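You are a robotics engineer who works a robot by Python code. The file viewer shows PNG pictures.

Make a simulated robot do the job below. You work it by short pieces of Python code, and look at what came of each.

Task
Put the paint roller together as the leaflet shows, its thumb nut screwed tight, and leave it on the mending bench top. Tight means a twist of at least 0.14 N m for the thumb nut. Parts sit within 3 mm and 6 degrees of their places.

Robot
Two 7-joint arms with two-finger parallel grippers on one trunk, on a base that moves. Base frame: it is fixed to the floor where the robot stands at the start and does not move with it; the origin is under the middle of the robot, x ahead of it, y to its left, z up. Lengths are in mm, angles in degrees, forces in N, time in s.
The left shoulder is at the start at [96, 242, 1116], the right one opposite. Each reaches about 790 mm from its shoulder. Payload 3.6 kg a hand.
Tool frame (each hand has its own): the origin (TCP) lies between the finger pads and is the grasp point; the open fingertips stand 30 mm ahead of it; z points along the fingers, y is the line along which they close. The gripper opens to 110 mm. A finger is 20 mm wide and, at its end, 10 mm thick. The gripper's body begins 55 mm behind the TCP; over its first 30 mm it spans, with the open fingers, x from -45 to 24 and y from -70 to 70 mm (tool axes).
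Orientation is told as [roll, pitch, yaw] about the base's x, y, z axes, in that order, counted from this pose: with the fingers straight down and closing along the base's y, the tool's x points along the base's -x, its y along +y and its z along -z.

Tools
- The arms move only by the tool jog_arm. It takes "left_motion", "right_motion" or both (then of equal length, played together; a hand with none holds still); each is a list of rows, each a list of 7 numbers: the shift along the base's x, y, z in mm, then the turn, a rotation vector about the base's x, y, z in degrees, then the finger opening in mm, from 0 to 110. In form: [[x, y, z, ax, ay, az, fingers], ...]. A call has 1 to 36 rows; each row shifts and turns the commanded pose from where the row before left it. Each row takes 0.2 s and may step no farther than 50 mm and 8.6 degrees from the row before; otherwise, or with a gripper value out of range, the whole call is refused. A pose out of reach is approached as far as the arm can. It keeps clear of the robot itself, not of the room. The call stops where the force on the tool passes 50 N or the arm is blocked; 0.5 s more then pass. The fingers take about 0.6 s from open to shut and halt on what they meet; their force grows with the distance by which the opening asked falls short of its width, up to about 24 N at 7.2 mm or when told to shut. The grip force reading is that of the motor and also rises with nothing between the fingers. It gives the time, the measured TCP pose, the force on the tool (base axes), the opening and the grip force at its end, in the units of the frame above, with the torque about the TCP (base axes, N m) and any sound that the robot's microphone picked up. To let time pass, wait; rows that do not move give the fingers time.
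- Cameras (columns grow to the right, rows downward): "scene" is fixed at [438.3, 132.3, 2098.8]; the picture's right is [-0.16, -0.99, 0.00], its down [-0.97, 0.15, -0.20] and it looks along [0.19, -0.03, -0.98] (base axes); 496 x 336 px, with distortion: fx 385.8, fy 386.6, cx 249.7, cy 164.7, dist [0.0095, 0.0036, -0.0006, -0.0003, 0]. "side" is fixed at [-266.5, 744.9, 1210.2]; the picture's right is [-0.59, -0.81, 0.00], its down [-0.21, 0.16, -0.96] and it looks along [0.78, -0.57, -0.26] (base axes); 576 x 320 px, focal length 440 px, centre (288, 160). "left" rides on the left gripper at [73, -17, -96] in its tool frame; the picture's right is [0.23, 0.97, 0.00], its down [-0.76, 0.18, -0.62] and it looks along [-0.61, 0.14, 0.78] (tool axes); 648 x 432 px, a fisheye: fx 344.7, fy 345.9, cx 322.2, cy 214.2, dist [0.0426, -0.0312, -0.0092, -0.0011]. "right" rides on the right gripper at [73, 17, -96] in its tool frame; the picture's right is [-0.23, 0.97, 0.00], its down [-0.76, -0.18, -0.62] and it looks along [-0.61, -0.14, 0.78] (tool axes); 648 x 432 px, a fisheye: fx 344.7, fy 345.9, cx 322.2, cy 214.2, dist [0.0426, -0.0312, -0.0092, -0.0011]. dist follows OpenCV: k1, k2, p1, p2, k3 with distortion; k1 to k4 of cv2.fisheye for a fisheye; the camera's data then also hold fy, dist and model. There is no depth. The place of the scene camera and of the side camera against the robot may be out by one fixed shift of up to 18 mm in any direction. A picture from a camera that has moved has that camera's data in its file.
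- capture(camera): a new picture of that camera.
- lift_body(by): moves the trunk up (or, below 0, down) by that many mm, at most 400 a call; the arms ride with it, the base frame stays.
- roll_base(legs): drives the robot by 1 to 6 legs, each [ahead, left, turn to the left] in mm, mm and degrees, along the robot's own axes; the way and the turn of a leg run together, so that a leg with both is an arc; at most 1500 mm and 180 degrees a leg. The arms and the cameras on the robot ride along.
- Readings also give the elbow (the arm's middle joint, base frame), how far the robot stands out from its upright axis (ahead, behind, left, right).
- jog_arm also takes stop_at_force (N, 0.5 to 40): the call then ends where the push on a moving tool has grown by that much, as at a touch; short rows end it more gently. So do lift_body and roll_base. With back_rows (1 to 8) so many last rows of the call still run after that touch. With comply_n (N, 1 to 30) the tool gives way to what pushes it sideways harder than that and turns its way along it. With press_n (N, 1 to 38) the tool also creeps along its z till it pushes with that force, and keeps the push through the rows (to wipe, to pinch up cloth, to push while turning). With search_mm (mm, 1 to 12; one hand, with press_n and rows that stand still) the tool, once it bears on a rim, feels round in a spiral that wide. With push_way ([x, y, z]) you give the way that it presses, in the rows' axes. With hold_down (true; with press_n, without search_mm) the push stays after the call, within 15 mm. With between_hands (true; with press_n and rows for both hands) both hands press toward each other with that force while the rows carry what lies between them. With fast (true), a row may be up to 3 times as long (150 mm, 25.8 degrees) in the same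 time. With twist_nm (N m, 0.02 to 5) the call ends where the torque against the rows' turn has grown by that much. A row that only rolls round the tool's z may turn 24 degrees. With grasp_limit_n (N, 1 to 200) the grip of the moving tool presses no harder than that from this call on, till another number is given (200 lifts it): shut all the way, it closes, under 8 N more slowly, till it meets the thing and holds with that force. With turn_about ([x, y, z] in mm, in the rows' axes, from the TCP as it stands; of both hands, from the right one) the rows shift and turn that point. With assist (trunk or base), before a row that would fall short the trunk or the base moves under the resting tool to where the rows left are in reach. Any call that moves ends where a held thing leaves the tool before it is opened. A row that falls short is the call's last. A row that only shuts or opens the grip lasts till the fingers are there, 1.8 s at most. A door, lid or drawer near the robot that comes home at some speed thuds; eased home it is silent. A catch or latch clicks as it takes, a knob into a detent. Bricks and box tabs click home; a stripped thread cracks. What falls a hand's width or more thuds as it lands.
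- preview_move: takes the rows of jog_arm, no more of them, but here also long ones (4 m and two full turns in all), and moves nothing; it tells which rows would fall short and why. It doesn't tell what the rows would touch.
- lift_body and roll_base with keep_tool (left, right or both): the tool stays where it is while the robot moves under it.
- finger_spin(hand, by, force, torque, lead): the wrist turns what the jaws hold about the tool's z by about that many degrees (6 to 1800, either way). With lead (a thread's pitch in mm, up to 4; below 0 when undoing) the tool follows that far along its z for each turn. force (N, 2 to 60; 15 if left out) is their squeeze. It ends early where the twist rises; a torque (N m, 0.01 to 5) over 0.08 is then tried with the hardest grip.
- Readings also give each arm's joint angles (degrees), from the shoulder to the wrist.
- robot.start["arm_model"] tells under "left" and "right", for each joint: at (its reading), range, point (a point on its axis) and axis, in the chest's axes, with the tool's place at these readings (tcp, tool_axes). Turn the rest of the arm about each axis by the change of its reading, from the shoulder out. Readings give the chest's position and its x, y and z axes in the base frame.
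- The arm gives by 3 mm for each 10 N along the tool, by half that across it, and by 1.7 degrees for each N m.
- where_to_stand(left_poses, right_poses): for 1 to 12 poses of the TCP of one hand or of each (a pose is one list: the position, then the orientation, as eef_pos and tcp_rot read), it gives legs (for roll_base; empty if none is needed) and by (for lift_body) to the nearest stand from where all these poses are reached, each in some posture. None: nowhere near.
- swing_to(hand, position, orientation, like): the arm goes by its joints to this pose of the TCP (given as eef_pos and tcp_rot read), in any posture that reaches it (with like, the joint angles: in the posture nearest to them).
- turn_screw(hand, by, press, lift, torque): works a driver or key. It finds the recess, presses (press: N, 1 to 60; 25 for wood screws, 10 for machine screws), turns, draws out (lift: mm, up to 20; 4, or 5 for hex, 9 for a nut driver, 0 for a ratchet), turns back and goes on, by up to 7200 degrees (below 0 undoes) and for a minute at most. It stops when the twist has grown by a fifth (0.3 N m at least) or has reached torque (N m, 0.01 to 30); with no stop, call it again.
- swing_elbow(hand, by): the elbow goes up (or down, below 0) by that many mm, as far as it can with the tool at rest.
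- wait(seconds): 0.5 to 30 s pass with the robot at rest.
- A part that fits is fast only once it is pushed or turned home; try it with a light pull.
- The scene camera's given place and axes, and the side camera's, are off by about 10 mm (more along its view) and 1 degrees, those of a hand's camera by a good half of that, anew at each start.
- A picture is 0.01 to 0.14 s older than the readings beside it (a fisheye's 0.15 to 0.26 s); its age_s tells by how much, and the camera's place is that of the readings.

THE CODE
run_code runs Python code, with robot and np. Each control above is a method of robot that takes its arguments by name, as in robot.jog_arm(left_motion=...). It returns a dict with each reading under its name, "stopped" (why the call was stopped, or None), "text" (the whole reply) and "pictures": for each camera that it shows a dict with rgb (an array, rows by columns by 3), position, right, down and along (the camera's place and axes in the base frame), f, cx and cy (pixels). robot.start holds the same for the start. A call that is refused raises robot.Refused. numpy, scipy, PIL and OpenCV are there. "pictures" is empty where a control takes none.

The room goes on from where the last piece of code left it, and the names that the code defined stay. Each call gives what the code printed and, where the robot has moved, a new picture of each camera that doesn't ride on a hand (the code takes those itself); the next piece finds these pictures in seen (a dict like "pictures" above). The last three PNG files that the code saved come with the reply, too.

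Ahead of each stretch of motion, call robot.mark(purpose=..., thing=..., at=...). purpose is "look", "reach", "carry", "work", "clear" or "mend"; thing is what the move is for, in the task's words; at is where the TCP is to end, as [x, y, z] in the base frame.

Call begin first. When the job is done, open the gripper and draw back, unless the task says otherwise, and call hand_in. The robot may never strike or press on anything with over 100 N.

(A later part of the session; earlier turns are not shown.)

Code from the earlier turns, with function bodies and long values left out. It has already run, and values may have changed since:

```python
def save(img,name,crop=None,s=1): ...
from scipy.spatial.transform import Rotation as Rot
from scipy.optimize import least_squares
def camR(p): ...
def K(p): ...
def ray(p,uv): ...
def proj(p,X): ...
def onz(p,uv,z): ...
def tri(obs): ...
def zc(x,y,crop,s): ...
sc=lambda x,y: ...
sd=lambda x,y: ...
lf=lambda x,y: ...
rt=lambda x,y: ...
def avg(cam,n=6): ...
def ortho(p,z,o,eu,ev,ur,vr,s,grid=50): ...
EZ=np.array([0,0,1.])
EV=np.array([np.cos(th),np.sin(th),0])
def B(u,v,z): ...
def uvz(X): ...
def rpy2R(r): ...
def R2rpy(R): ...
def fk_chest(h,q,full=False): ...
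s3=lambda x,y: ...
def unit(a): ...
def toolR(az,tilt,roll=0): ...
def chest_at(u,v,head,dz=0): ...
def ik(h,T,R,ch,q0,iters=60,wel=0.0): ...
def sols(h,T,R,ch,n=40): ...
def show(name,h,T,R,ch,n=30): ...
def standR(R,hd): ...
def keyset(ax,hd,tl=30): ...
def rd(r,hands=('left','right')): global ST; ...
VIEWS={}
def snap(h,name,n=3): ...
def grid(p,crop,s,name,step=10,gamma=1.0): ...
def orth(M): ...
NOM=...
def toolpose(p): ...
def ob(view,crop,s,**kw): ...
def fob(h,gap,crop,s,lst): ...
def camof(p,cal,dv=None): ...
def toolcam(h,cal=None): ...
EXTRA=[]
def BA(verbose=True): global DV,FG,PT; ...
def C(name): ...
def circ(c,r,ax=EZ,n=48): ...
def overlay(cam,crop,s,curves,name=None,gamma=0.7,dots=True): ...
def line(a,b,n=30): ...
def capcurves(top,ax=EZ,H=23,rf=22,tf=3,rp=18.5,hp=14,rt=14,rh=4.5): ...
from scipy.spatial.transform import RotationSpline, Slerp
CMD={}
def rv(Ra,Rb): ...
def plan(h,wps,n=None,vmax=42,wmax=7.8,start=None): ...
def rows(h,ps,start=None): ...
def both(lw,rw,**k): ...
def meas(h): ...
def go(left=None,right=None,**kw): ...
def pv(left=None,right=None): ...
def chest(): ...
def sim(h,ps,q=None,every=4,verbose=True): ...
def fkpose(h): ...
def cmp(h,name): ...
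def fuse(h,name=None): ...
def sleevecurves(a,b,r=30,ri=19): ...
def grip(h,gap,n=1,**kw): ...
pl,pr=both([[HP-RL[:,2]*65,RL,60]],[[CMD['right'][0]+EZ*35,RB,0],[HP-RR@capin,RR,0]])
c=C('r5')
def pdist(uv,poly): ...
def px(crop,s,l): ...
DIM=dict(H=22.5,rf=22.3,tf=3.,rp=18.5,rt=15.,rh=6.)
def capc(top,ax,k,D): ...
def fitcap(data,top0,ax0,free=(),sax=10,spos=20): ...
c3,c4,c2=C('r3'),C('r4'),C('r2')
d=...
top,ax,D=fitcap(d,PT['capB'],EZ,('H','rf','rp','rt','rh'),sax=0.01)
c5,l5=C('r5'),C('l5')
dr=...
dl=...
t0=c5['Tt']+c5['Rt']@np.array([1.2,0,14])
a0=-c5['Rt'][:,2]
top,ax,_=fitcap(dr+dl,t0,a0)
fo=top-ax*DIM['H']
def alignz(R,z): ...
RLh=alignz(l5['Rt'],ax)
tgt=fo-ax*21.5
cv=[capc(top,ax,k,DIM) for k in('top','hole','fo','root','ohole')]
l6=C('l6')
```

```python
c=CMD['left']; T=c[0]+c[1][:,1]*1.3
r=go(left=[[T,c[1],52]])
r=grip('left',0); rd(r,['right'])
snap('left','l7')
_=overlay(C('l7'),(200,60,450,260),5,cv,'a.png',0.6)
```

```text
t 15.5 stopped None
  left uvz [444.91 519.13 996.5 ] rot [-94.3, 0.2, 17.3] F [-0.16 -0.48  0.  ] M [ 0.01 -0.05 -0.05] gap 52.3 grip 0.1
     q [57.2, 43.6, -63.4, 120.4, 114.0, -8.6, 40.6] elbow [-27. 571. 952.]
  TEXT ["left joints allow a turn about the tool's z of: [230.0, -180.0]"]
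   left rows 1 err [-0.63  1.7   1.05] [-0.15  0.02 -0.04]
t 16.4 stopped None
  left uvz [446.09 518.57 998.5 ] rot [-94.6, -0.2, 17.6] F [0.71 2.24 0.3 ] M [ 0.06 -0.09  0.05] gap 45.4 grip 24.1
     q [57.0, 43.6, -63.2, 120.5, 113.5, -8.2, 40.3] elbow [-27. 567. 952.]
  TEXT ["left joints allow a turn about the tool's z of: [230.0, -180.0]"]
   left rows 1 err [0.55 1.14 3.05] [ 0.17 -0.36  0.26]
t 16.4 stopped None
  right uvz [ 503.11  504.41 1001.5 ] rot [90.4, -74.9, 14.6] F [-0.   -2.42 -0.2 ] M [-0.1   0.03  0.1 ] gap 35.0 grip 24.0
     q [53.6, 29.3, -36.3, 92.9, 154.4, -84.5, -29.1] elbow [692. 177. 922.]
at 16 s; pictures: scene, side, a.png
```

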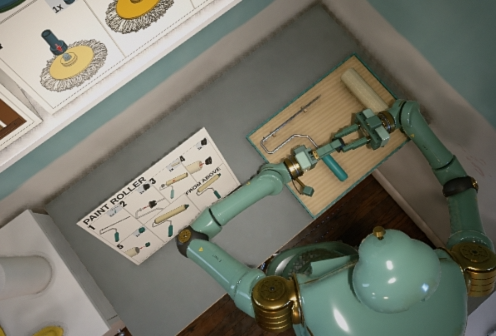

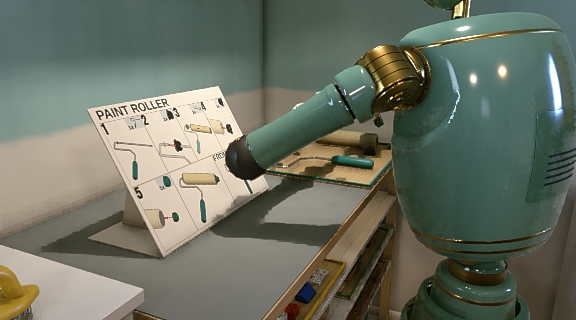

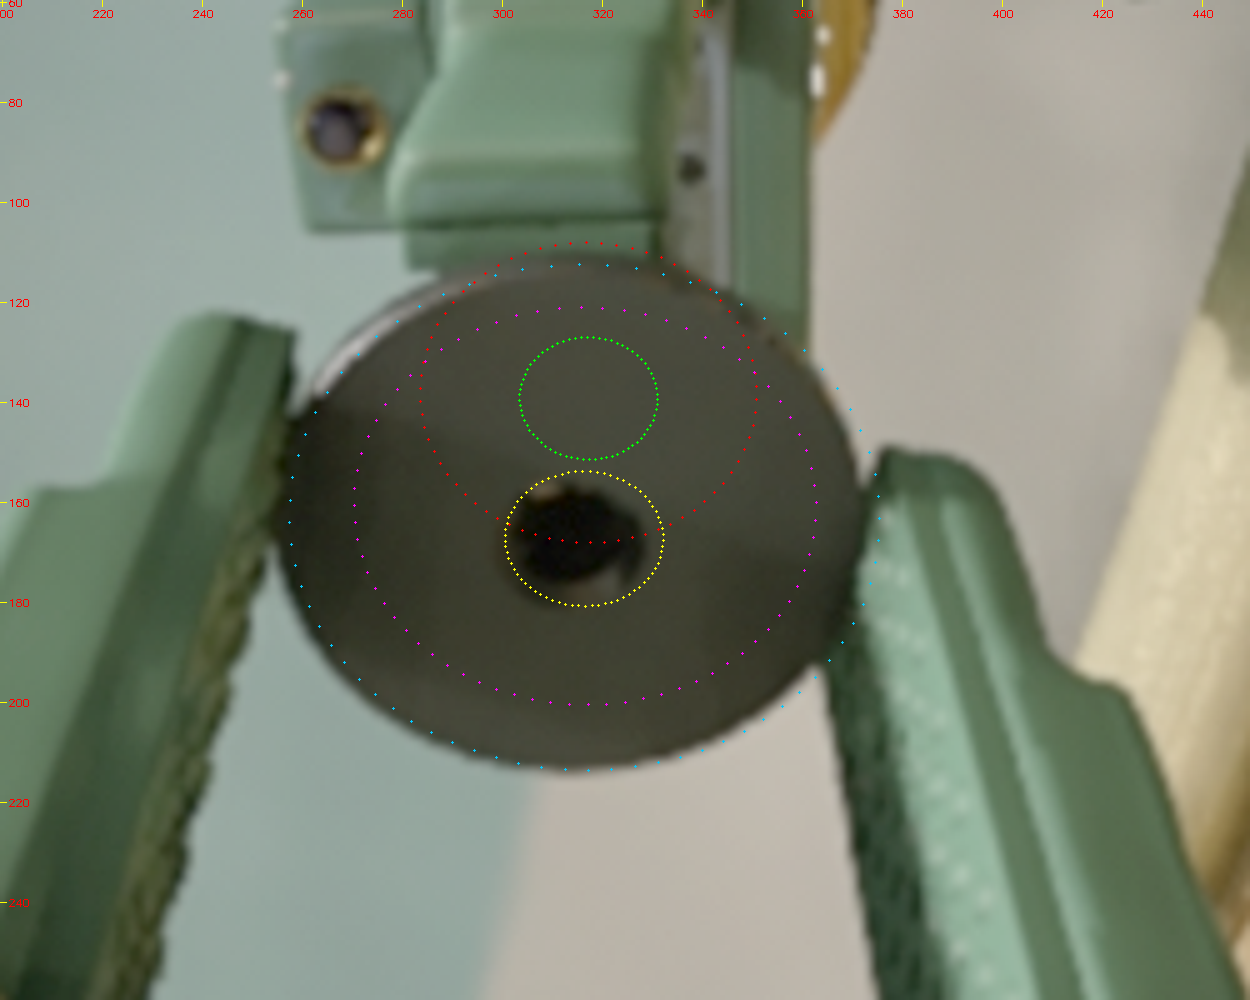

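```python
from scipy.spatial import cKDTree
def box(x,y,z,st=5):
    g=[np.linspace(a,b,max(2,int(np.ceil((b-a)/st))+1)) for a,b in (x,y,z)]
    P_=np.array(np.meshgrid(*g,indexing='ij')).reshape(3,-1).T
    m=np.zeros(len(P_),bool)
    for i,(a,b) in enumerate((x,y,z)): m|=np.isclose(P_[:,i],a)|np.isclose(P_[:,i],b)
    return P_[m]
def cyl(a,b,r,st=5):
    a=np.array(a,float);b=np.array(b,float);n=max(2,int(np.linalg.norm(b-a)/st)+1)
    return np.concatenate([circ(c,r,b-a,max(6,int(2*np.pi*r/st))) for c in np.linspace(a,b,n)]+[circ(c,r*f,b-a,max(6,int(2*np.pi*r*f/st))) for c in (a,b) for f in (.3,.65)])
def handpts(h,gap):
    g=gap/2;s=1 if h=='right' else -1;P_=[]
    for sg in(1,-1):
        P_.append(box((-10,10),(g,g+10),(12,30))*[1,sg,1]);P_.append(box((-10,10),(g,g+19),(-55,12))*[1,sg,1])
    P_+=[box((-24,24),(-70,70),(-105,-55),8),box((-45,-24),(-20,20),(-85,-55)),cyl((0,0,-105),(0,0,-150),42,9),cyl((0,0,-150),(0,0,-240),55,10)]
    t,Rc=NOM[h];P_.append(box((-14,14),(-14,14),(-28,0))@Rc+t);P_.append(cyl(t-Rc[2]*14,(30,s*7,-125),6))
    return np.concatenate(P_)
def world(h,p,gap=None): return handpts(h,p[2] if gap is None else gap)@p[1].T+p[0]
def mind(A,Bp): return float(cKDTree(A).query(Bp)[0].min())
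def hold(h,n,gap=None,p=None):
    c=p or CMD[h]; return [[c[0],c[1],c[2] if gap is None else gap]]*n
def pad(ps,n): return ps+[ps[-1]]*(n-len(ps))
fuse('left','l7');fuse('right')
cR=CMD['right']; o=[cR[0],cR[1],56]
RA=toolR(-5,40)
pr=hold('right',2,56)+plan('right',[[cR[0]-cR[1][:,2]*35,cR[1],56],[B(725,440,965),RA,56]],start=o)
RP=toolR(-50,0); PP=B(568,452,0)
cL=CMD['left']
pl=hold('left',5)+plan('left',[[B(520,480,945),Slerp([0,1],Rot.from_matrix([cL[1],RP]))(0.6).as_matrix(),0],[PP+EZ*865,RP,0]])
n=max(len(pl),len(pr));pl=pad(pl,n);pr=pad(pr,n)
print(n,[round(mind(world('left',a,45),world('right',b))) for a,b in zip(pl,pr)])
pv(pl,pr);sim('left',pl);sim('right',pr)
```

```text
20 [15, 15, 17, 36, 61, 81, 94, 102, 107, 111, 115, 119, 118, 115, 94, 75, 61, 43, 37, 34]
every row is in reach
    3 [ 57  43 -63 120 113  -9  41] [-27 566 951] err 0.0 dq 0
    7 [  95   43 -100  119  105    3   57] [   6  618 1079] err 0.0 dq 21
    11 [ 123   22 -122  110  121  -13   65] [ 113  604 1208] err 0.0 dq 7
    15 [ 124   -1 -120   89  133  -48   73] [ 224  553 1216] err 0.0 dq 9
    19 [ 114  -19 -119   64  138  -78   77] [ 301  495 1159] err 0.0 dq 4
    3 [ 52  29 -30  90 157 -94 -25] [689 171 916] err 0.0 dq 5
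    7 [ 47  47 -20 103 136 -83  -8] [735  88 949] err 0.0 dq 5
    11 [ 48  60 -23 113 109 -76  17] [759  39 997] err 0.0 dq 8
    15 [ 55  61 -34 121  89 -88  47] [ 765   51 1011] err 0.0 dq 2
    19 [ 55  61 -34 121  89 -88  47] [ 765   51 1011] err 0.0 dq 0
at 16 s; pictures: scene, side
```

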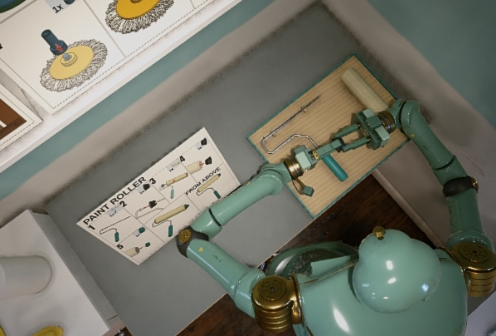

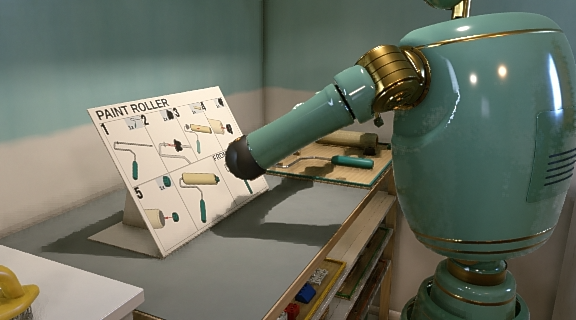

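```python
robot.mark(purpose='clear',thing='end cap',at=list(pr[-1][0]))
r=grip('right',56)
if r['right_finger_gap']>52 and r['left_finger_gap']>40:
    robot.mark(purpose='carry',thing='end cap',at=list(PP+EZ*853))
    r=go(pl[2:],pr[2:])
    snap('left','l8');snap('right','r8');cmp('left','l8');cmp('right','r8')
    l8=C('l8');ax=l8['Rt'][:,2];top=l8['Tt']+l8['Rt']@np.array([0.5,0,21.5+DIM['H']])
    cv=[capc(top,ax,k,DIM) for k in('top','fo','ohole')]
    _=overlay(l8,(0,0,648,330),2,cv+[PT[k] for k in ('capA','tip','b1','b2','collar','tFR')],'a.png',0.7)
    _=overlay(C('r8'),(0,0,648,330),2,cv+[PT[k] for k in ('capA','tip','b1','b2','collar','tFR','nut','tNR')],'b.png',0.7)
```

```text
t 17.3 stopped None
  right uvz [ 503.22  504.8  1001.4 ] rot [90.5, -74.9, 14.6] F [-0.66  0.26  0.1 ] M [ 0.03  0.01 -0.03] gap 56.3 grip 0.0
     q [53.6, 29.2, -36.3, 92.8, 154.4, -84.6, -29.1] elbow [692. 177. 922.]
  TEXT ["right joints allow a turn about the tool's z of: [210.0, -200.0]"]
   right rows 1 err [ 0.    1.15 -0.52] [0.01 0.03 0.1 ]
t 22.0 stopped None
  left uvz [567.37 451.85 862.3 ] rot [-0.3, 0.5, -19.7] F [ 0.17 -0.1  -0.3 ] M [-0.01 -0.    0.03] gap 45.4 grip 23.8
     q [113.4, -18.1, -118.3, 65.0, 137.4, -79.0, 78.0] elbow [ 299.  500. 1154.]
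  right uvz [727.22 442.9  964.  ] rot [0.1, -40.0, 24.8] F [ 0.57 -0.21 -0.8 ] M [ 0.02 -0.01  0.02] gap 56.3 grip 0.1
     q [62.2, 64.5, -42.4, 120.7, 89.1, -82.7, 47.2] elbow [ 772.   49. 1032.]
  TEXT ["left joints allow a turn about the tool's z of: [270.0, -100.0]", "right joints allow a turn about the tool's z of: [120.0, -220.0]"]
   left rows 18 err [-0.63 -0.15 -2.7 ] [-0.55  0.19  0.45]
   right rows 18 err [ 2.22  2.9  -1.  ] [0.01 0.08 0.01]
reading [567.37 451.85 862.3 ] cam [569.47 451.32 861.94] fk [567.39 452.9  862.93] cmd [568. 452. 865.] BA [568.42 451.58 862.12]
reading [727.22 442.9  964.  ] cam [725.93 442.22 964.38] fk [725.73 441.64 964.85] cmd [725. 440. 965.] BA [726.58 442.56 964.19]
at 22 s; pictures: scene, side, a.png, b.png
```

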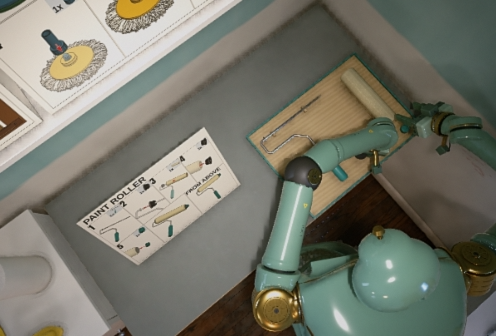

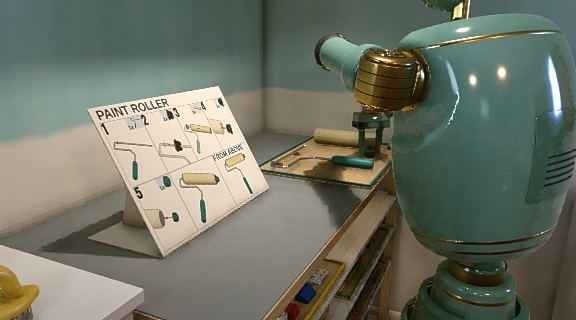

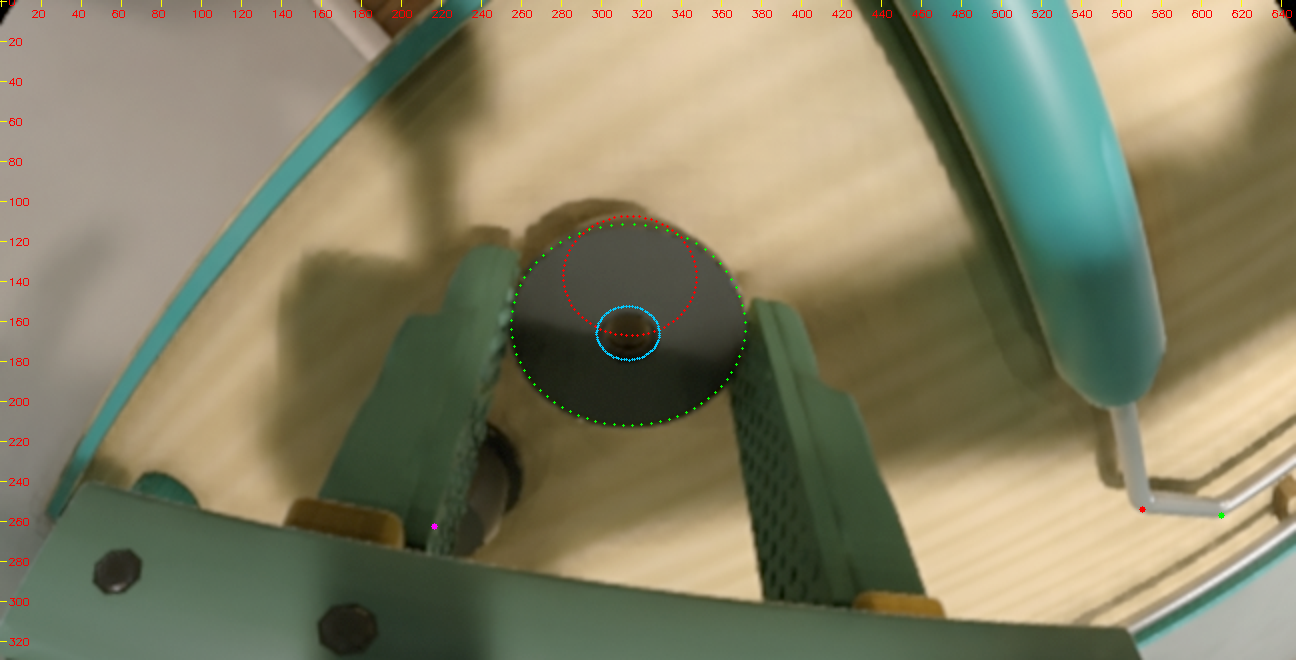

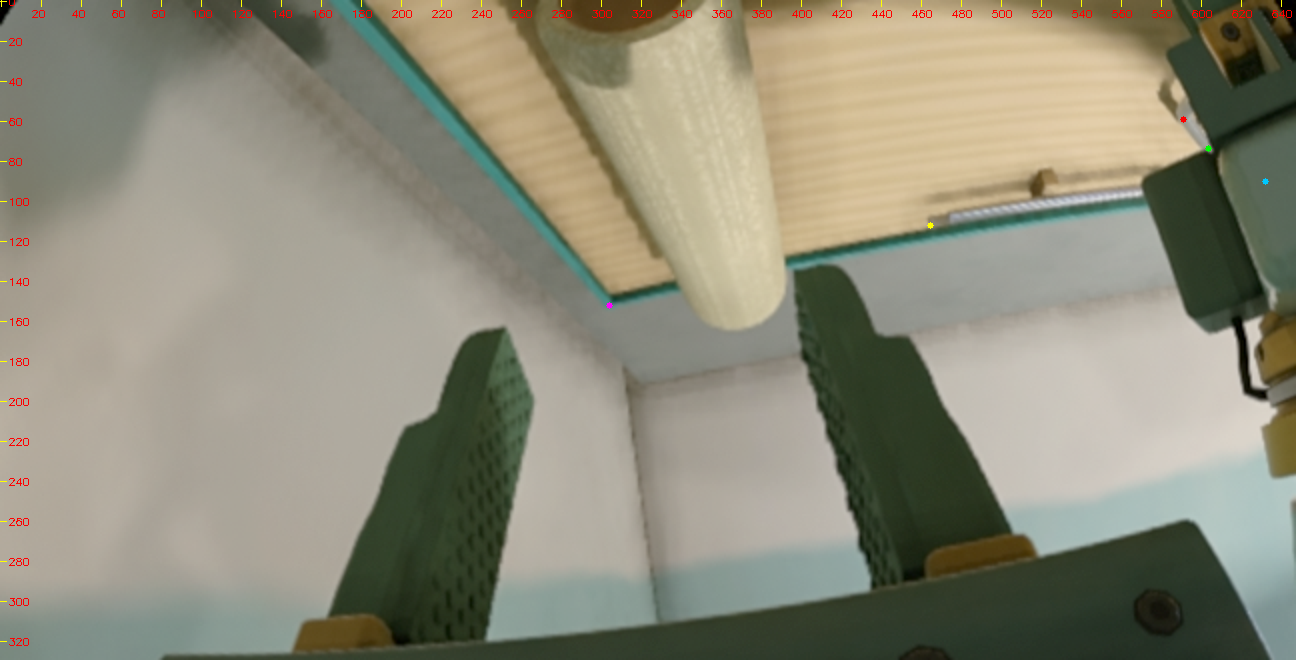

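```python
fuse('left','l8');fuse('right','r8')
def lin(h,d,n,gap=None,start=None):
    c=start or CMD[h]; return [[c[0]+np.asarray(d)*(i+1)/n,c[1],c[2] if gap is None else gap] for i in range(n)]
r=go(left=lin('left',-EZ*14,7),stop_at_force=2.5)
print(uvz(fkpose('left')[0]))
snap('left','l9');cmp('left','l9')
_=grid(VIEWS['r8'],(440,60,648,140),7,'b.png',20,0.8)
_=grid(VIEWS['l9'],(220,80,648,300),3,'a.png',20,0.7)
```

```text
t 24.1 stopped stopped in row 7 (left hand): the force on the tool changed by as much as was asked; the commanded pose now lies on the row's line, as far along as the tool got
  left uvz [568.6  452.18 851.2 ] rot [-0.3, 0.5, -19.7] F [-0.66  0.26 -0.5 ] M [-0.01  0.03  0.02] gap 45.4 grip 24.3
     q [106.9, -16.8, -112.9, 63.6, 130.1, -83.7, 81.2] elbow [ 296.  506. 1128.]
  TEXT ["left joints allow a turn about the tool's z of: [270.0, -100.0]", "stopped in row 7 (left hand): the force on the tool changed by as much as was asked; the commanded pose now lies on the row's line, as far along as the tool got"]
   left rows 7 err [0.52 0.16 2.81] [-0.05  0.01  0.  ]
[569.13 452.36 851.01]
reading [568.6  452.18 851.2 ] cam [568.9  452.91 851.33] fk [569.13 452.36 851.01] cmd [568.6  452.18 851.2 ] BA [568.75 452.55 851.27]
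at 24 s; pictures: scene, side, b.png, a.png
```

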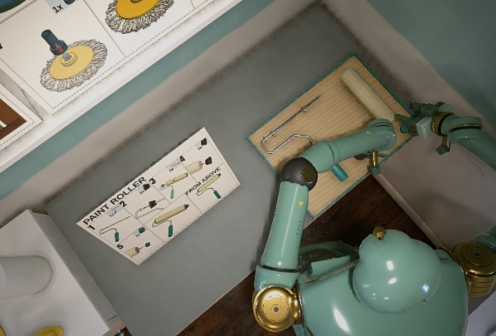

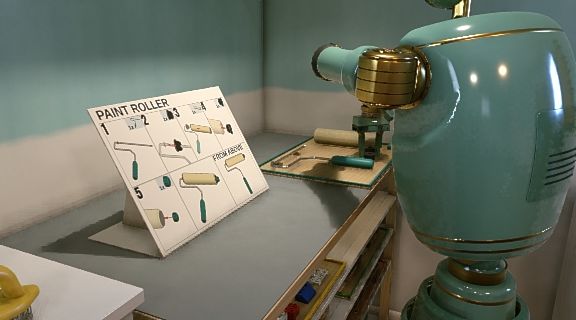

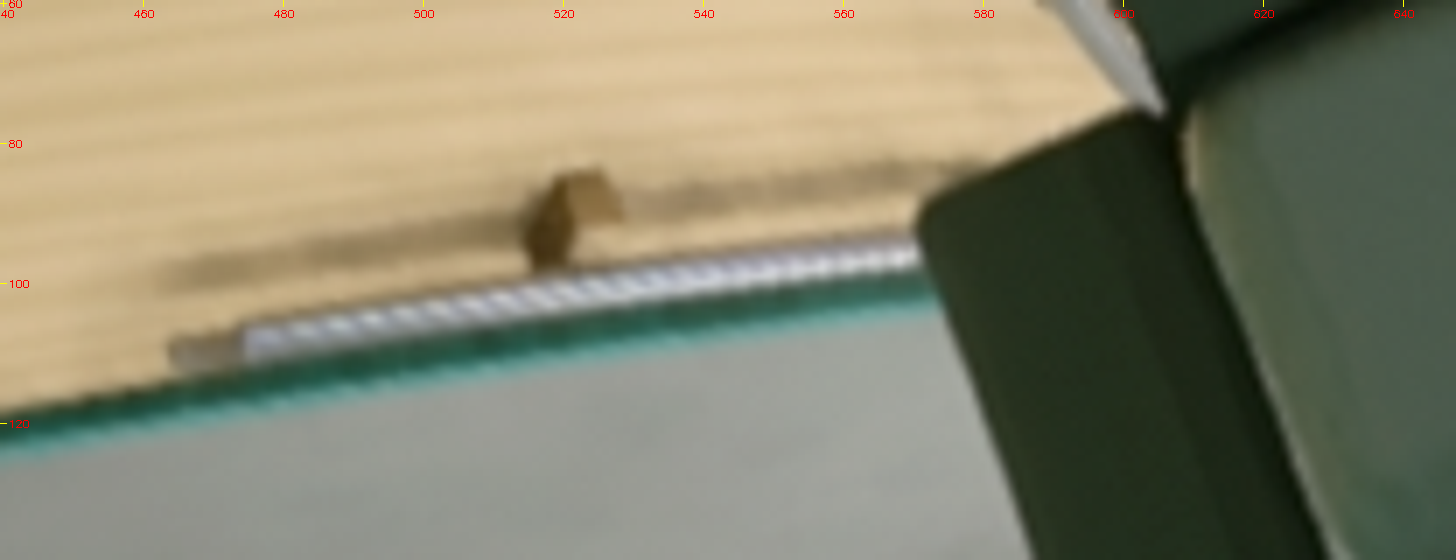

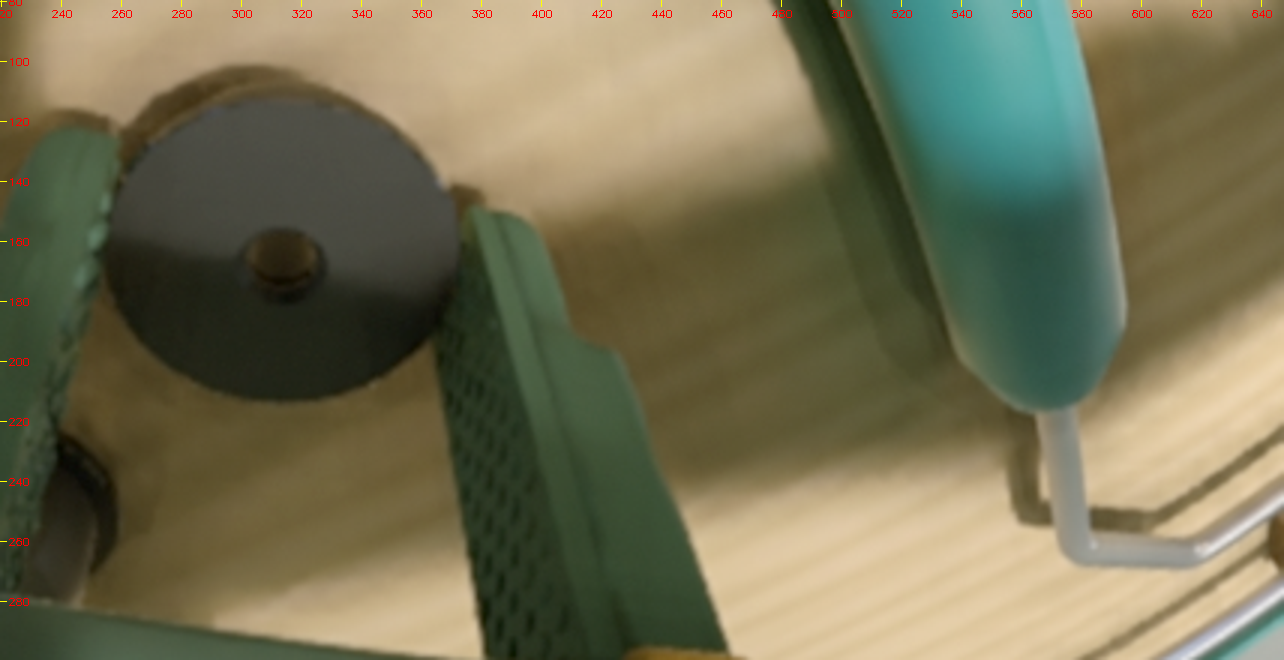

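```python
Z0=806.3
ob('r8',(440,60),7,tip=(168,355)); ob('r8',(0,0),2,tFR=(609,302))
ob('l9',(220,80),3,b1=(1080,549),b2=(1200,551))
fob('left',45.4,(220,80),3,[(1,-1,121,135),(1,1,471,207)])
EXTRA.append(lambda pt:[(pt['capA'][2]-829.8)/0.8])
BA()
# frame model in its own axes: a along the axle (to the tip), b from axle to handle, origin at the collar
def framepts(D):
    w=[(D['La'],0),(-D['ab']+8,0),(-D['ab'],8),(-D['ab'],D['ret']-10),(-D['ab']+10,D['ret']),(D['a2'],D['ret']),(D['ah'],D['b1']),(D['ah'],D['h0'])]
    return np.array([(a,b,0) for a,b in w])
FD=dict(La=252.5,ab=20,ret=53,a2=87,ah=119.5,b1=83,h0=147,h1=277,rh=16)
ea=unit((PT['tip']-PT['collar'])*[1,1,0]); eb=np.cross(ea,EZ); en=np.cross(ea,eb)
FR=np.c_[ea,eb,en]; FO=PT['collar']*[1,1,0]+EZ*823.5
print(uvz(ea),uvz(eb),[ (k,FR.T@(PT[k]-FO)) for k in('tip','b1','b2')])
def framecurves(FO,FR,D=None):
    D=D or FD; w=framepts(D)@FR.T+FO
    o=[np.concatenate([line(a,b,int(np.linalg.norm(b-a)/4)+2) for a,b in zip(w,w[1:])]),circ(FO,7,FR[:,0],16)]
    o+=[circ(FO+FR@[D['ah'],b,0],D['rh'],FR[:,1]) for b in (D['h0']+14,(D['h0']+D['h1'])/2,D['h1']-4)]
    o+=[circ(FO+FR@[D['ah'],D['h0'],0],10,FR[:,1])]
    return o
cv=framecurves(FO,FR)
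_=overlay(C('l1'),(160,0,400,240),5,cv,'a.png');_=overlay(C('l9'),(440,0,648,300),4,cv,'b.png');_=overlay(C('side'),(260,135,390,180),10,cv,'c.png')
```

```text
cost 54.74537708902865 147 finger [ 9.63  1.22 29.05]
scene [ -1.67   1.17 -10.5   -0.43   0.31  -0.73] +- [6.96 6.99 4.07 0.32 0.31 0.13]
side [ -6.04   7.46 -18.57   0.44   0.05   0.15] +- [4.88 4.02 4.48 0.21 0.18 0.27]
left [-4.09  4.52  3.51  0.82 -0.01 -0.55] +- [0.44 0.32 0.78 0.13 0.1  0.08]
right [-2.33 -2.82  4.86 -0.08  0.03  0.69] +- [0.46 0.33 0.76 0.13 0.11 0.09]
b1 [475.76 608.21 824.45] +- [0.79 0.72 0.93]
b2 [442.44 637.8  826.31] +- [0.83 0.83 0.95]
capA [650.38 471.34 829.97] +- [0.66 0.51 0.6 ]
capB [645.38 542.38 829.98] +- [0.75 0.47 0.66]
collar [356.4  691.77 824.35] +- [1.59 1.   1.95]
lBL [-222.37  634.33  806.06] +- [1.47 2.25 1.73]
lBR [198.18 628.73 805.94] +- [1.18 1.06 1.72]
lTL [-220.58  782.7  1066.98] +- [1.73 2.57 1.63]
lTR [ 201.27  778.41 1067.05] +- [2.53 2.   1.67]
nut [751.02 417.34 822.19] +- [0.79 0.75 1.15]
tFL [318.86 739.22 813.29] +- [1.37 1.09 0.94]
tFR [809.45 733.13 813.28] +- [2.01 1.06 0.94]
tNL [313.01 387.86 813.27] +- [0.85 0.88 0.93]
tNR [805.76 382.91 813.23] +- [0.81 0.99 0.9 ]
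tip [609.55 690.15 823.96] +- [1.19 0.9  1.12]
[('side', 'lBR', array([ 0.1, -1.2])), ('r0', 'nut', array([-0.4,  1.3])), ('right', 'finger', 54, 1, 1, array([-0.5,  1.1])), ('right', 'finger', 54, 1, -1, array([0.8, 0.9])), ('right', 'finger', 54, -1, -1, array([ 0.1, -1.3])), ('left', 'finger', 45.4, 1, -1, array([-1.6,  0.5]))]
[ 1.   -0.01  0.  ] [-0.01 -1.    0.  ] [('tip', array([253.16,  -0.  ,  -0.46])), ('b1', array([119.9 ,  82.8 ,  -0.95])), ('b2', array([86.39, 53.42, -2.81]))]
at 24 s; pictures: a.png, b.png, c.png
```

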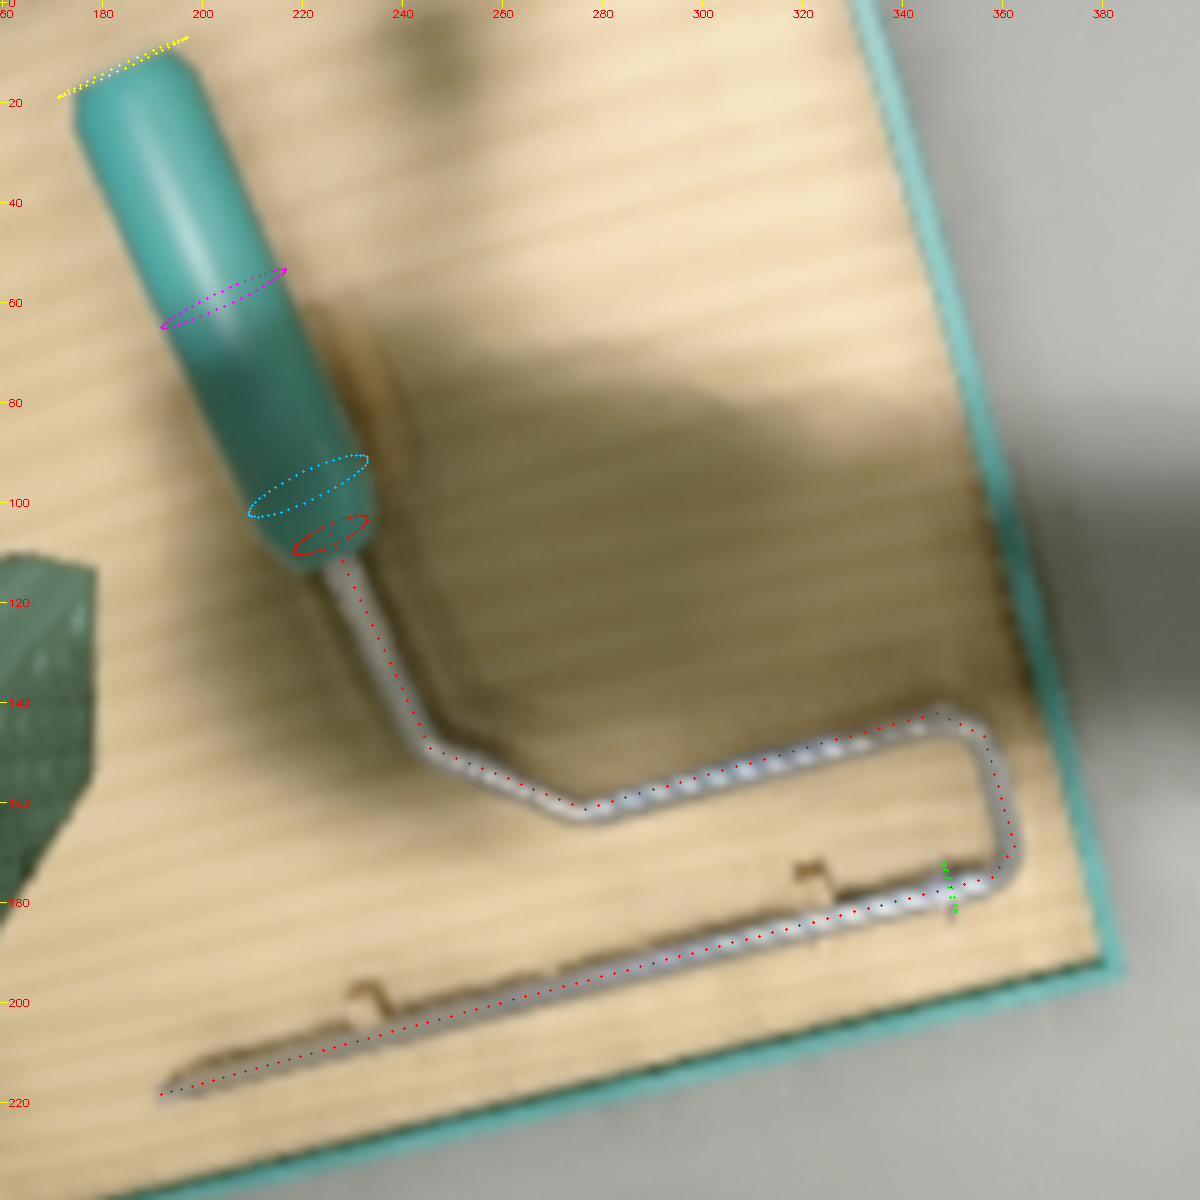

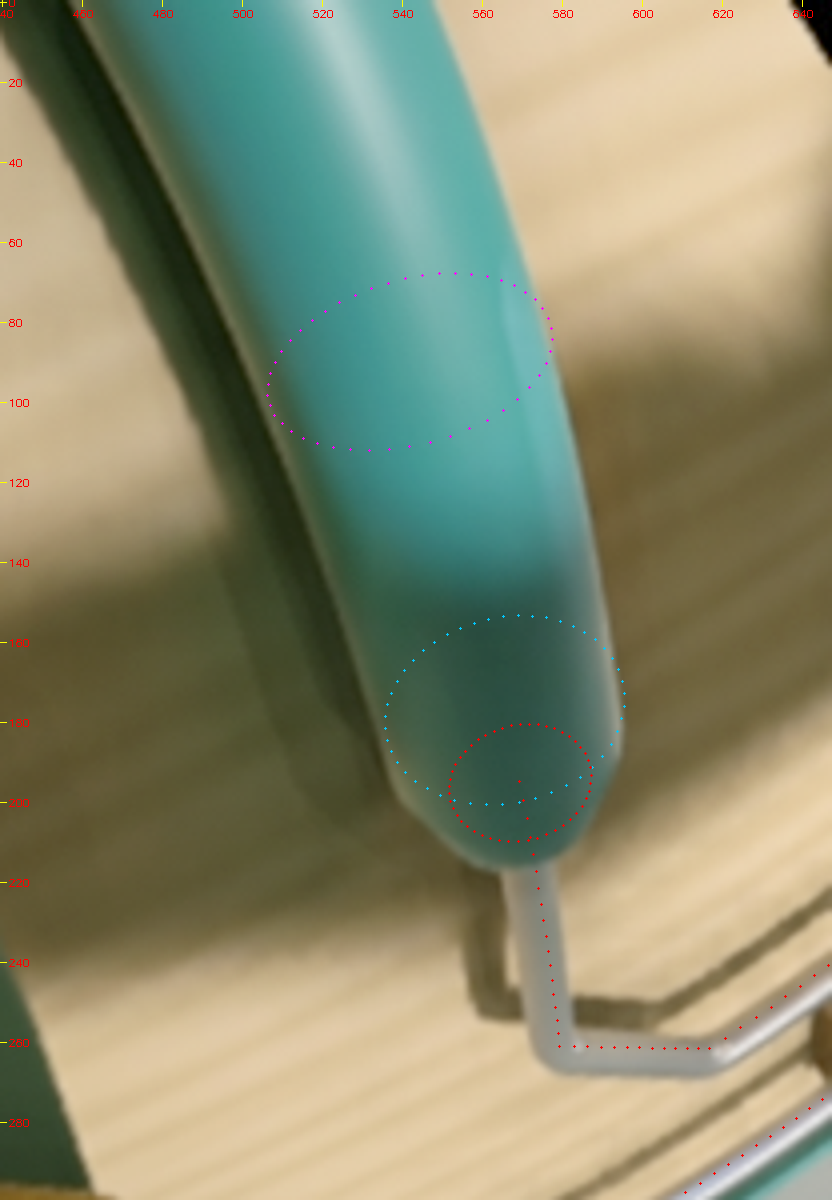

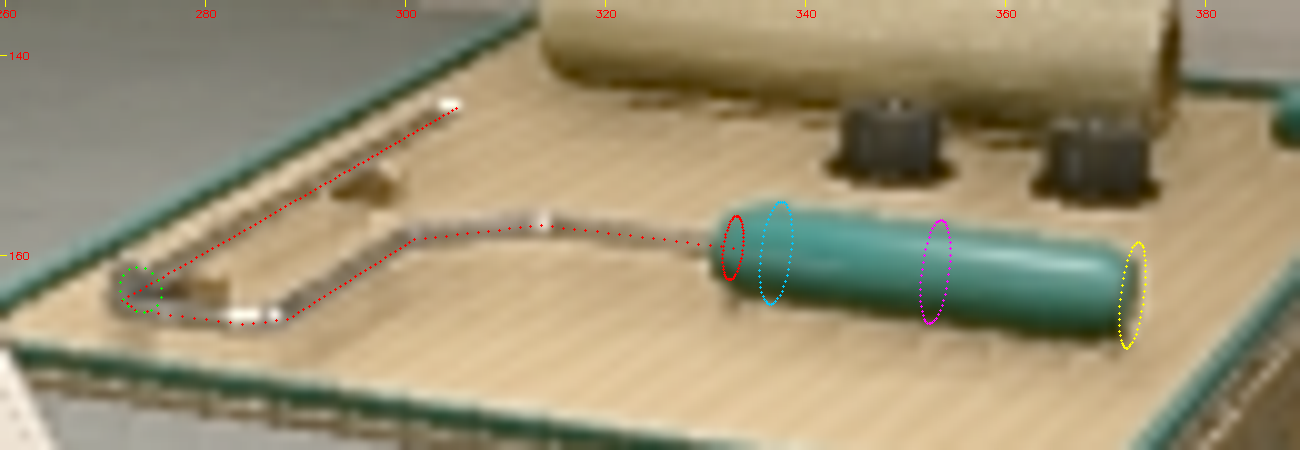

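```python
FD.update(ah=120,h0=142,h1=275,rh=15.5,La=253)
FO[2]=824.0
azH=np.degrees(np.arctan2(uvz(ea)[1],uvz(ea)[0]))
RH=toolR(azH,32); G=FO+FR@[120,172,0]; G[2]=823
TH=G-RH[:,2]*19.5
fuse('left','l9'); cL=CMD['left']; o=[cL[0],cL[1],58]
pl=plan('left',[[cL[0]+EZ*28,cL[1],58],[TH+EZ*45,RH,60]],start=o)
capF=cyl(B(568.7,452.4,Z0),B(568.7,452.4,Z0+23.5),22.7,3)
hand_=cyl(FO+FR@[120,142,0],FO+FR@[120,275,0],15.5,3)
print([round(mind(world('left',a),capF)) for a in pl],[round(mind(world('left',a),hand_)) for a in pl],[round(mind(world('left',a),world('right',CMD['right']))) for a in pl])
full=pl+plan('left',[[TH,RH,56]],start=pl[-1])
pv(full);sim('left',full)
```

```text
[7, 21, 20, 20, 20, 20, 22, 42, 56, 61] [46, 51, 48, 41, 32, 22, 15, 16, 23, 27] [33, 27, 29, 34, 45, 60, 79, 100, 113, 118]
every row is in reach
    3 [ 113  -14 -112   75  121  -84  107] [ 289  513 1162] err 0.0 dq 11
    7 [ 122  -11 -121   94  110  -87  154] [ 271  520 1204] err 0.0 dq 12
    11 [ 116  -11 -125   95  103  -89  166] [ 274  528 1171] err 0.0 dq 4
at 24 s; pictures: scene, side
```

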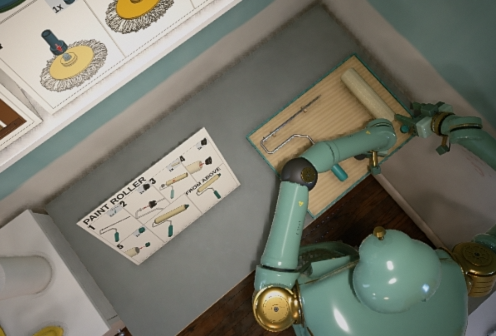

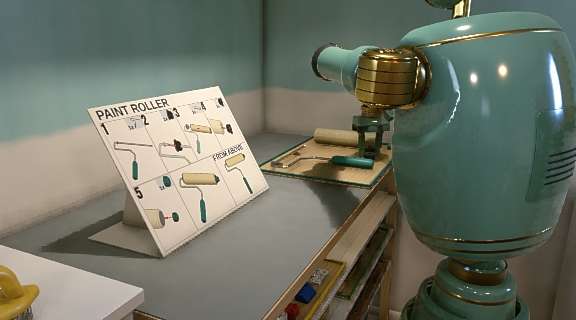

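```python
def frame_tool(FO_,FR_,rel): 
    R=FR_@rel[1].T; return FO_-R@rel[0],R
REL=(RH.T@(FO-TH),RH.T@FR)   # frame origin and axes in the left tool
def standF(ax,hd,h=0):
    b=Rot.from_euler('z',hd,degrees=True).apply(-EV); F=np.c_[EZ,b,np.cross(EZ,b)]
    return B(*ax,Z0+24+h),F
def mid(Ra,Rb,t): return Slerp([0,1],Rot.from_matrix([Ra,Rb]))(t).as_matrix()
q0,*_=sim('left',full,verbose=False)
for ax_,hd in (((485,560),-58),((500,575),-50)):
    Ts,Rs=frame_tool(*standF(ax_,hd,12),REL)
    ps=plan('left',[[TH+EZ*30,RH,0],[(TH+Ts)/2+EZ*55,mid(RH,Rs,0.5),0],[Ts,Rs,0]],start=[TH,RH,0])
    print(ax_,hd,uvz(Ts),len(ps)); sim('left',ps,q0)
    print([round(float((framepts(FD)@(p[1]@REL[1]).T+p[0]+p[1]@REL[0])[:,2].min()-4-Z0)) for p in ps])
robot.mark(purpose='clear',thing='end cap',at=list(cL[0]+EZ*28))
r=grip('left',58)
robot.mark(purpose='reach',thing='paint roller frame (handle)',at=list(TH))
r=go(pl)
snap('left','l10');cmp('left','l10')
_=overlay(C('l10'),(0,0,648,330),2,framecurves(FO,FR),'a.png')
```

```text
(485, 560) -58 [322.14 476.55 962.3 ] 16
    3 [ 120    7 -113  113   93  -84  163] [ 195  578 1202] err 0.0 dq 8
    7 [ 108   40 -102  137   67  -61  147] [  26  623 1138] err 0.0 dq 8
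    11 [  99   62 -108  138   60   -8  105] [ -91  589 1099] err 0.0 dq 17
    15 [ 110   61 -134  130   34   38  100] [ -90  590 1120] err 0.001 dq 3
[23, 43, 40, 35, 29, 22, 13, 5, -4, -9, -11, -10, -5, 3, 10, 12]
(500, 575) -50 [350.34 469.7  962.3 ] 15
    3 [ 120    7 -113  114   92  -84  165] [ 193  578 1204] err 0.0 dq 8
    7 [ 106   39 -101  138   60  -63  155] [  31  624 1127] err 0.0 dq 8
    11 [ 79  61 -92 139  28 -12 133] [ -90  582 1047] err 0.0 dq 14
    14 [ 65  64 -84 134  18  12 124] [-112  560 1020] err 0.001 dq 3
[24, 43, 41, 36, 30, 22, 14, 4, -3, -7, -7, -4, 4, 10, 12]
t 24.7 stopped None
  left uvz [567.35 452.21 850.9 ] rot [-0.3, 0.5, -19.7] F [0.36 0.02 0.4 ] M [-0.03 -0.02  0.02] gap 57.9 grip 0.0
     q [106.9, -16.6, -113.0, 64.0, 129.9, -83.5, 81.3] elbow [ 300.  508. 1133.]
  TEXT ["left joints allow a turn about the tool's z of: [270.0, -100.0]"]
   left rows 1 err [-2.17 -0.58 -0.38] [-0.08 -0.03  0.04]
t 27.2 stopped None
  left uvz [472.7  507.68 884.  ] rot [0.0, -32.0, 29.2] F [-0.22  0.01  0.2 ] M [-0.01 -0.    0.01] gap 60.0 grip 0.0
     q [127.4, -13.2, -126.8, 98.3, 110.3, -81.6, 161.3] elbow [ 270.  506. 1231.]
  TEXT ["left joints allow a turn about the tool's z of: [350.0, -20.0]"]
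   left rows 10 err [-2.53 -1.   -0.54] [-0.   -0.   -0.28]
reading [472.7  507.68 884.  ] cam [473.27 505.57 884.  ] fk [471.78 506.91 886.09] cmd [475.23 508.67 884.54] BA [472.98 506.63 884.  ]
at 27 s; pictures: scene, side, a.png
```

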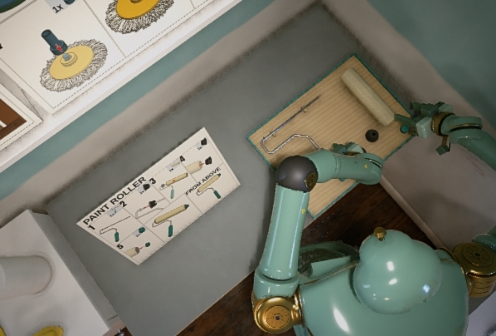

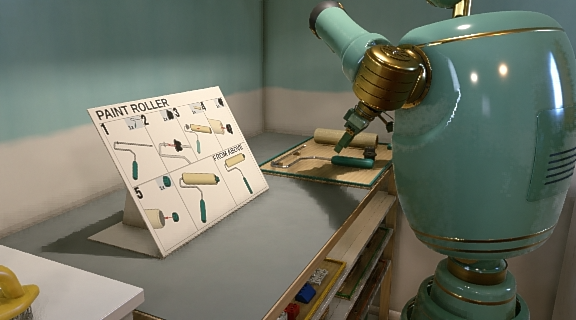

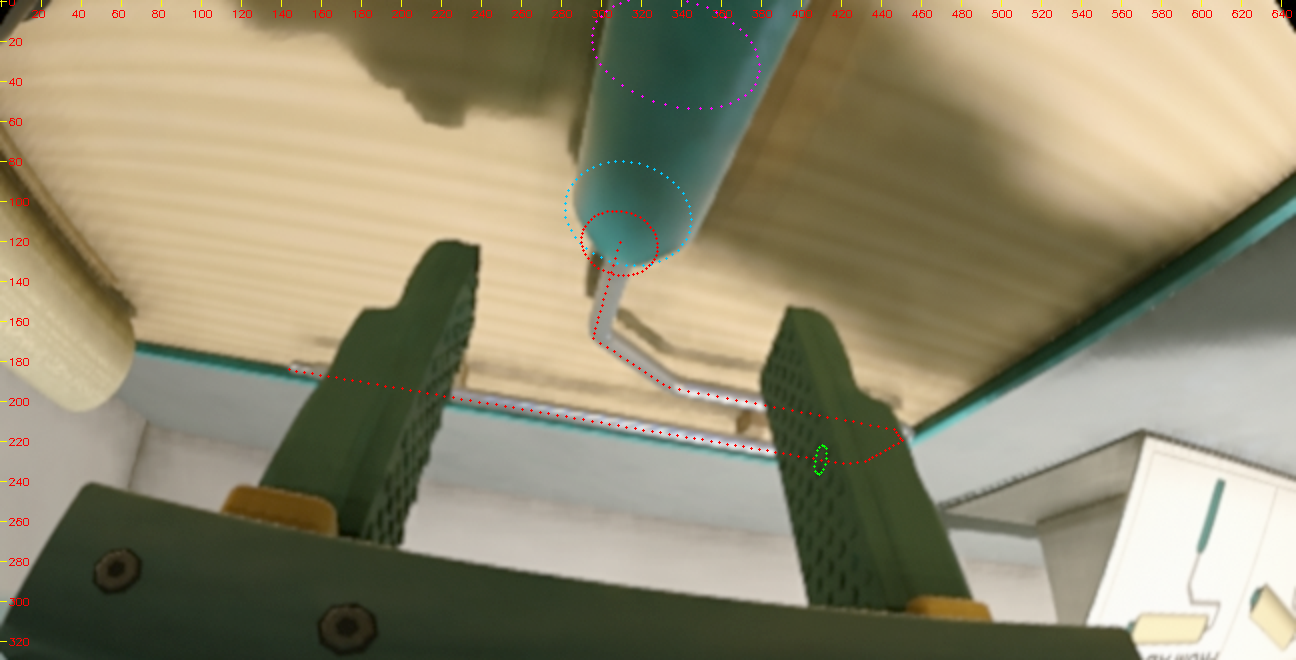

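```python
ob('l10',(0,0),2,tip=(290,366),b1=(600,338),b2=(681,389),lBR=(1143,431))
BA()
def sil_res(cam,uv,a,b,r):
    out=[]
    for q in uv:
        o,d=ray(cam,q); n=unit(np.cross(d,b-a)); out.append(abs((a-o)@n)-r)
    return np.array(out)
hs=[(C('l10'),px((0,0),2,[(603,5),(588,100),(574,190),(810,5),(755,120),(703,220)])),
(C('l9'),px((440,0),4,[(70,5),(200,255),(320,560),(385,760),(432,5),(540,300),(598,580),(620,720)])),
(C('l1'),px((160,0),5,[(78,135),(165,325),(250,505),(203,80),(285,265),(368,470)]))]
def r_(x): return np.concatenate([sil_res(c,uv,B(x[0],530,x[1]),B(x[2],420,x[3]),x[4]) for c,uv in hs])
s=least_squares(r_,[475,823,475,823,15.5]);print(s.x,s.fun)
_=overlay(C('l10'),(120,0,480,260),4,framecurves(FO,FR),'a.png')
```

```text
cost 65.43079343348573 155 finger [ 9.63  1.26 29.37]
scene [-0.43  2.19 -8.73 -0.35  0.29 -0.76] +- [6.93 6.98 3.88 0.32 0.3  0.13]
side [ -8.43  11.04 -19.86   0.39   0.02   0.22] +- [4.82 3.58 4.45 0.2  0.18 0.27]
left [-4.06  4.45  3.75  0.81 -0.03 -0.54] +- [0.43 0.31 0.74 0.12 0.1  0.08]
right [-2.32 -2.9   4.99 -0.13 -0.    0.71] +- [0.45 0.32 0.73 0.13 0.11 0.09]
b1 [475.12 607.93 824.33] +- [0.75 0.64 0.81]
b2 [441.25 637.92 825.55] +- [0.79 0.83 0.84]
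capA [650.09 471.09 829.84] +- [0.64 0.5  0.59]
capB [645.06 542.12 829.84] +- [0.73 0.45 0.65]
collar [356.08 691.83 823.68] +- [1.57 0.98 1.96]
lBL [-224.19  635.3   803.51] +- [1.43 1.95 1.22]
lBR [197.82 629.59 803.29] +- [0.91 1.01 1.13]
lTL [-222.39  784.36 1065.71] +- [1.65 2.27 1.55]
lTR [ 200.79  779.73 1065.81] +- [2.42 1.94 1.59]
nut [750.82 417.15 821.86] +- [0.78 0.74 1.14]
tFL [318.47 739.13 812.85] +- [1.32 1.04 0.92]
tFR [809.23 732.97 812.85] +- [1.97 1.04 0.92]
tNL [312.62 387.71 812.83] +- [0.83 0.86 0.91]
tNR [805.69 382.69 812.83] +- [0.79 0.97 0.88]
tip [609.68 689.79 823.52] +- [1.17 0.76 0.94]
[('r0', 'nut', array([-0.4,  1.3])), ('l1', 'nut', array([-1.1,  0.2])), ('l1', 'b2', array([ 1.6, -0.5])), ('r1', 'tip', array([-0.8,  1. ])), ('l10', 'b2', array([-1.6,  0.4])), ('right', 'finger', 54, 1, 1, array([-0.4,  1.1])), ('right', 'finger', 54, 1, -1, array([0.8, 0.9])), ('right', 'finger', 54, -1, -1, array([ 0.1, -1.3])), ('left', 'finger', 45.4, 1, -1, array([-1.6,  0.5]))]
[474.81 822.3  473.85 822.54  15.97] [ 0.8   0.31 -0.04  0.78  0.88 -0.04  0.34 -0.04  0.27  0.27 -0.34  0.42 -0.12  0.03 -0.3  -0.68 -0.99 -0.61  0.17 -1.12]
at 27 s; pictures: a.png
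```

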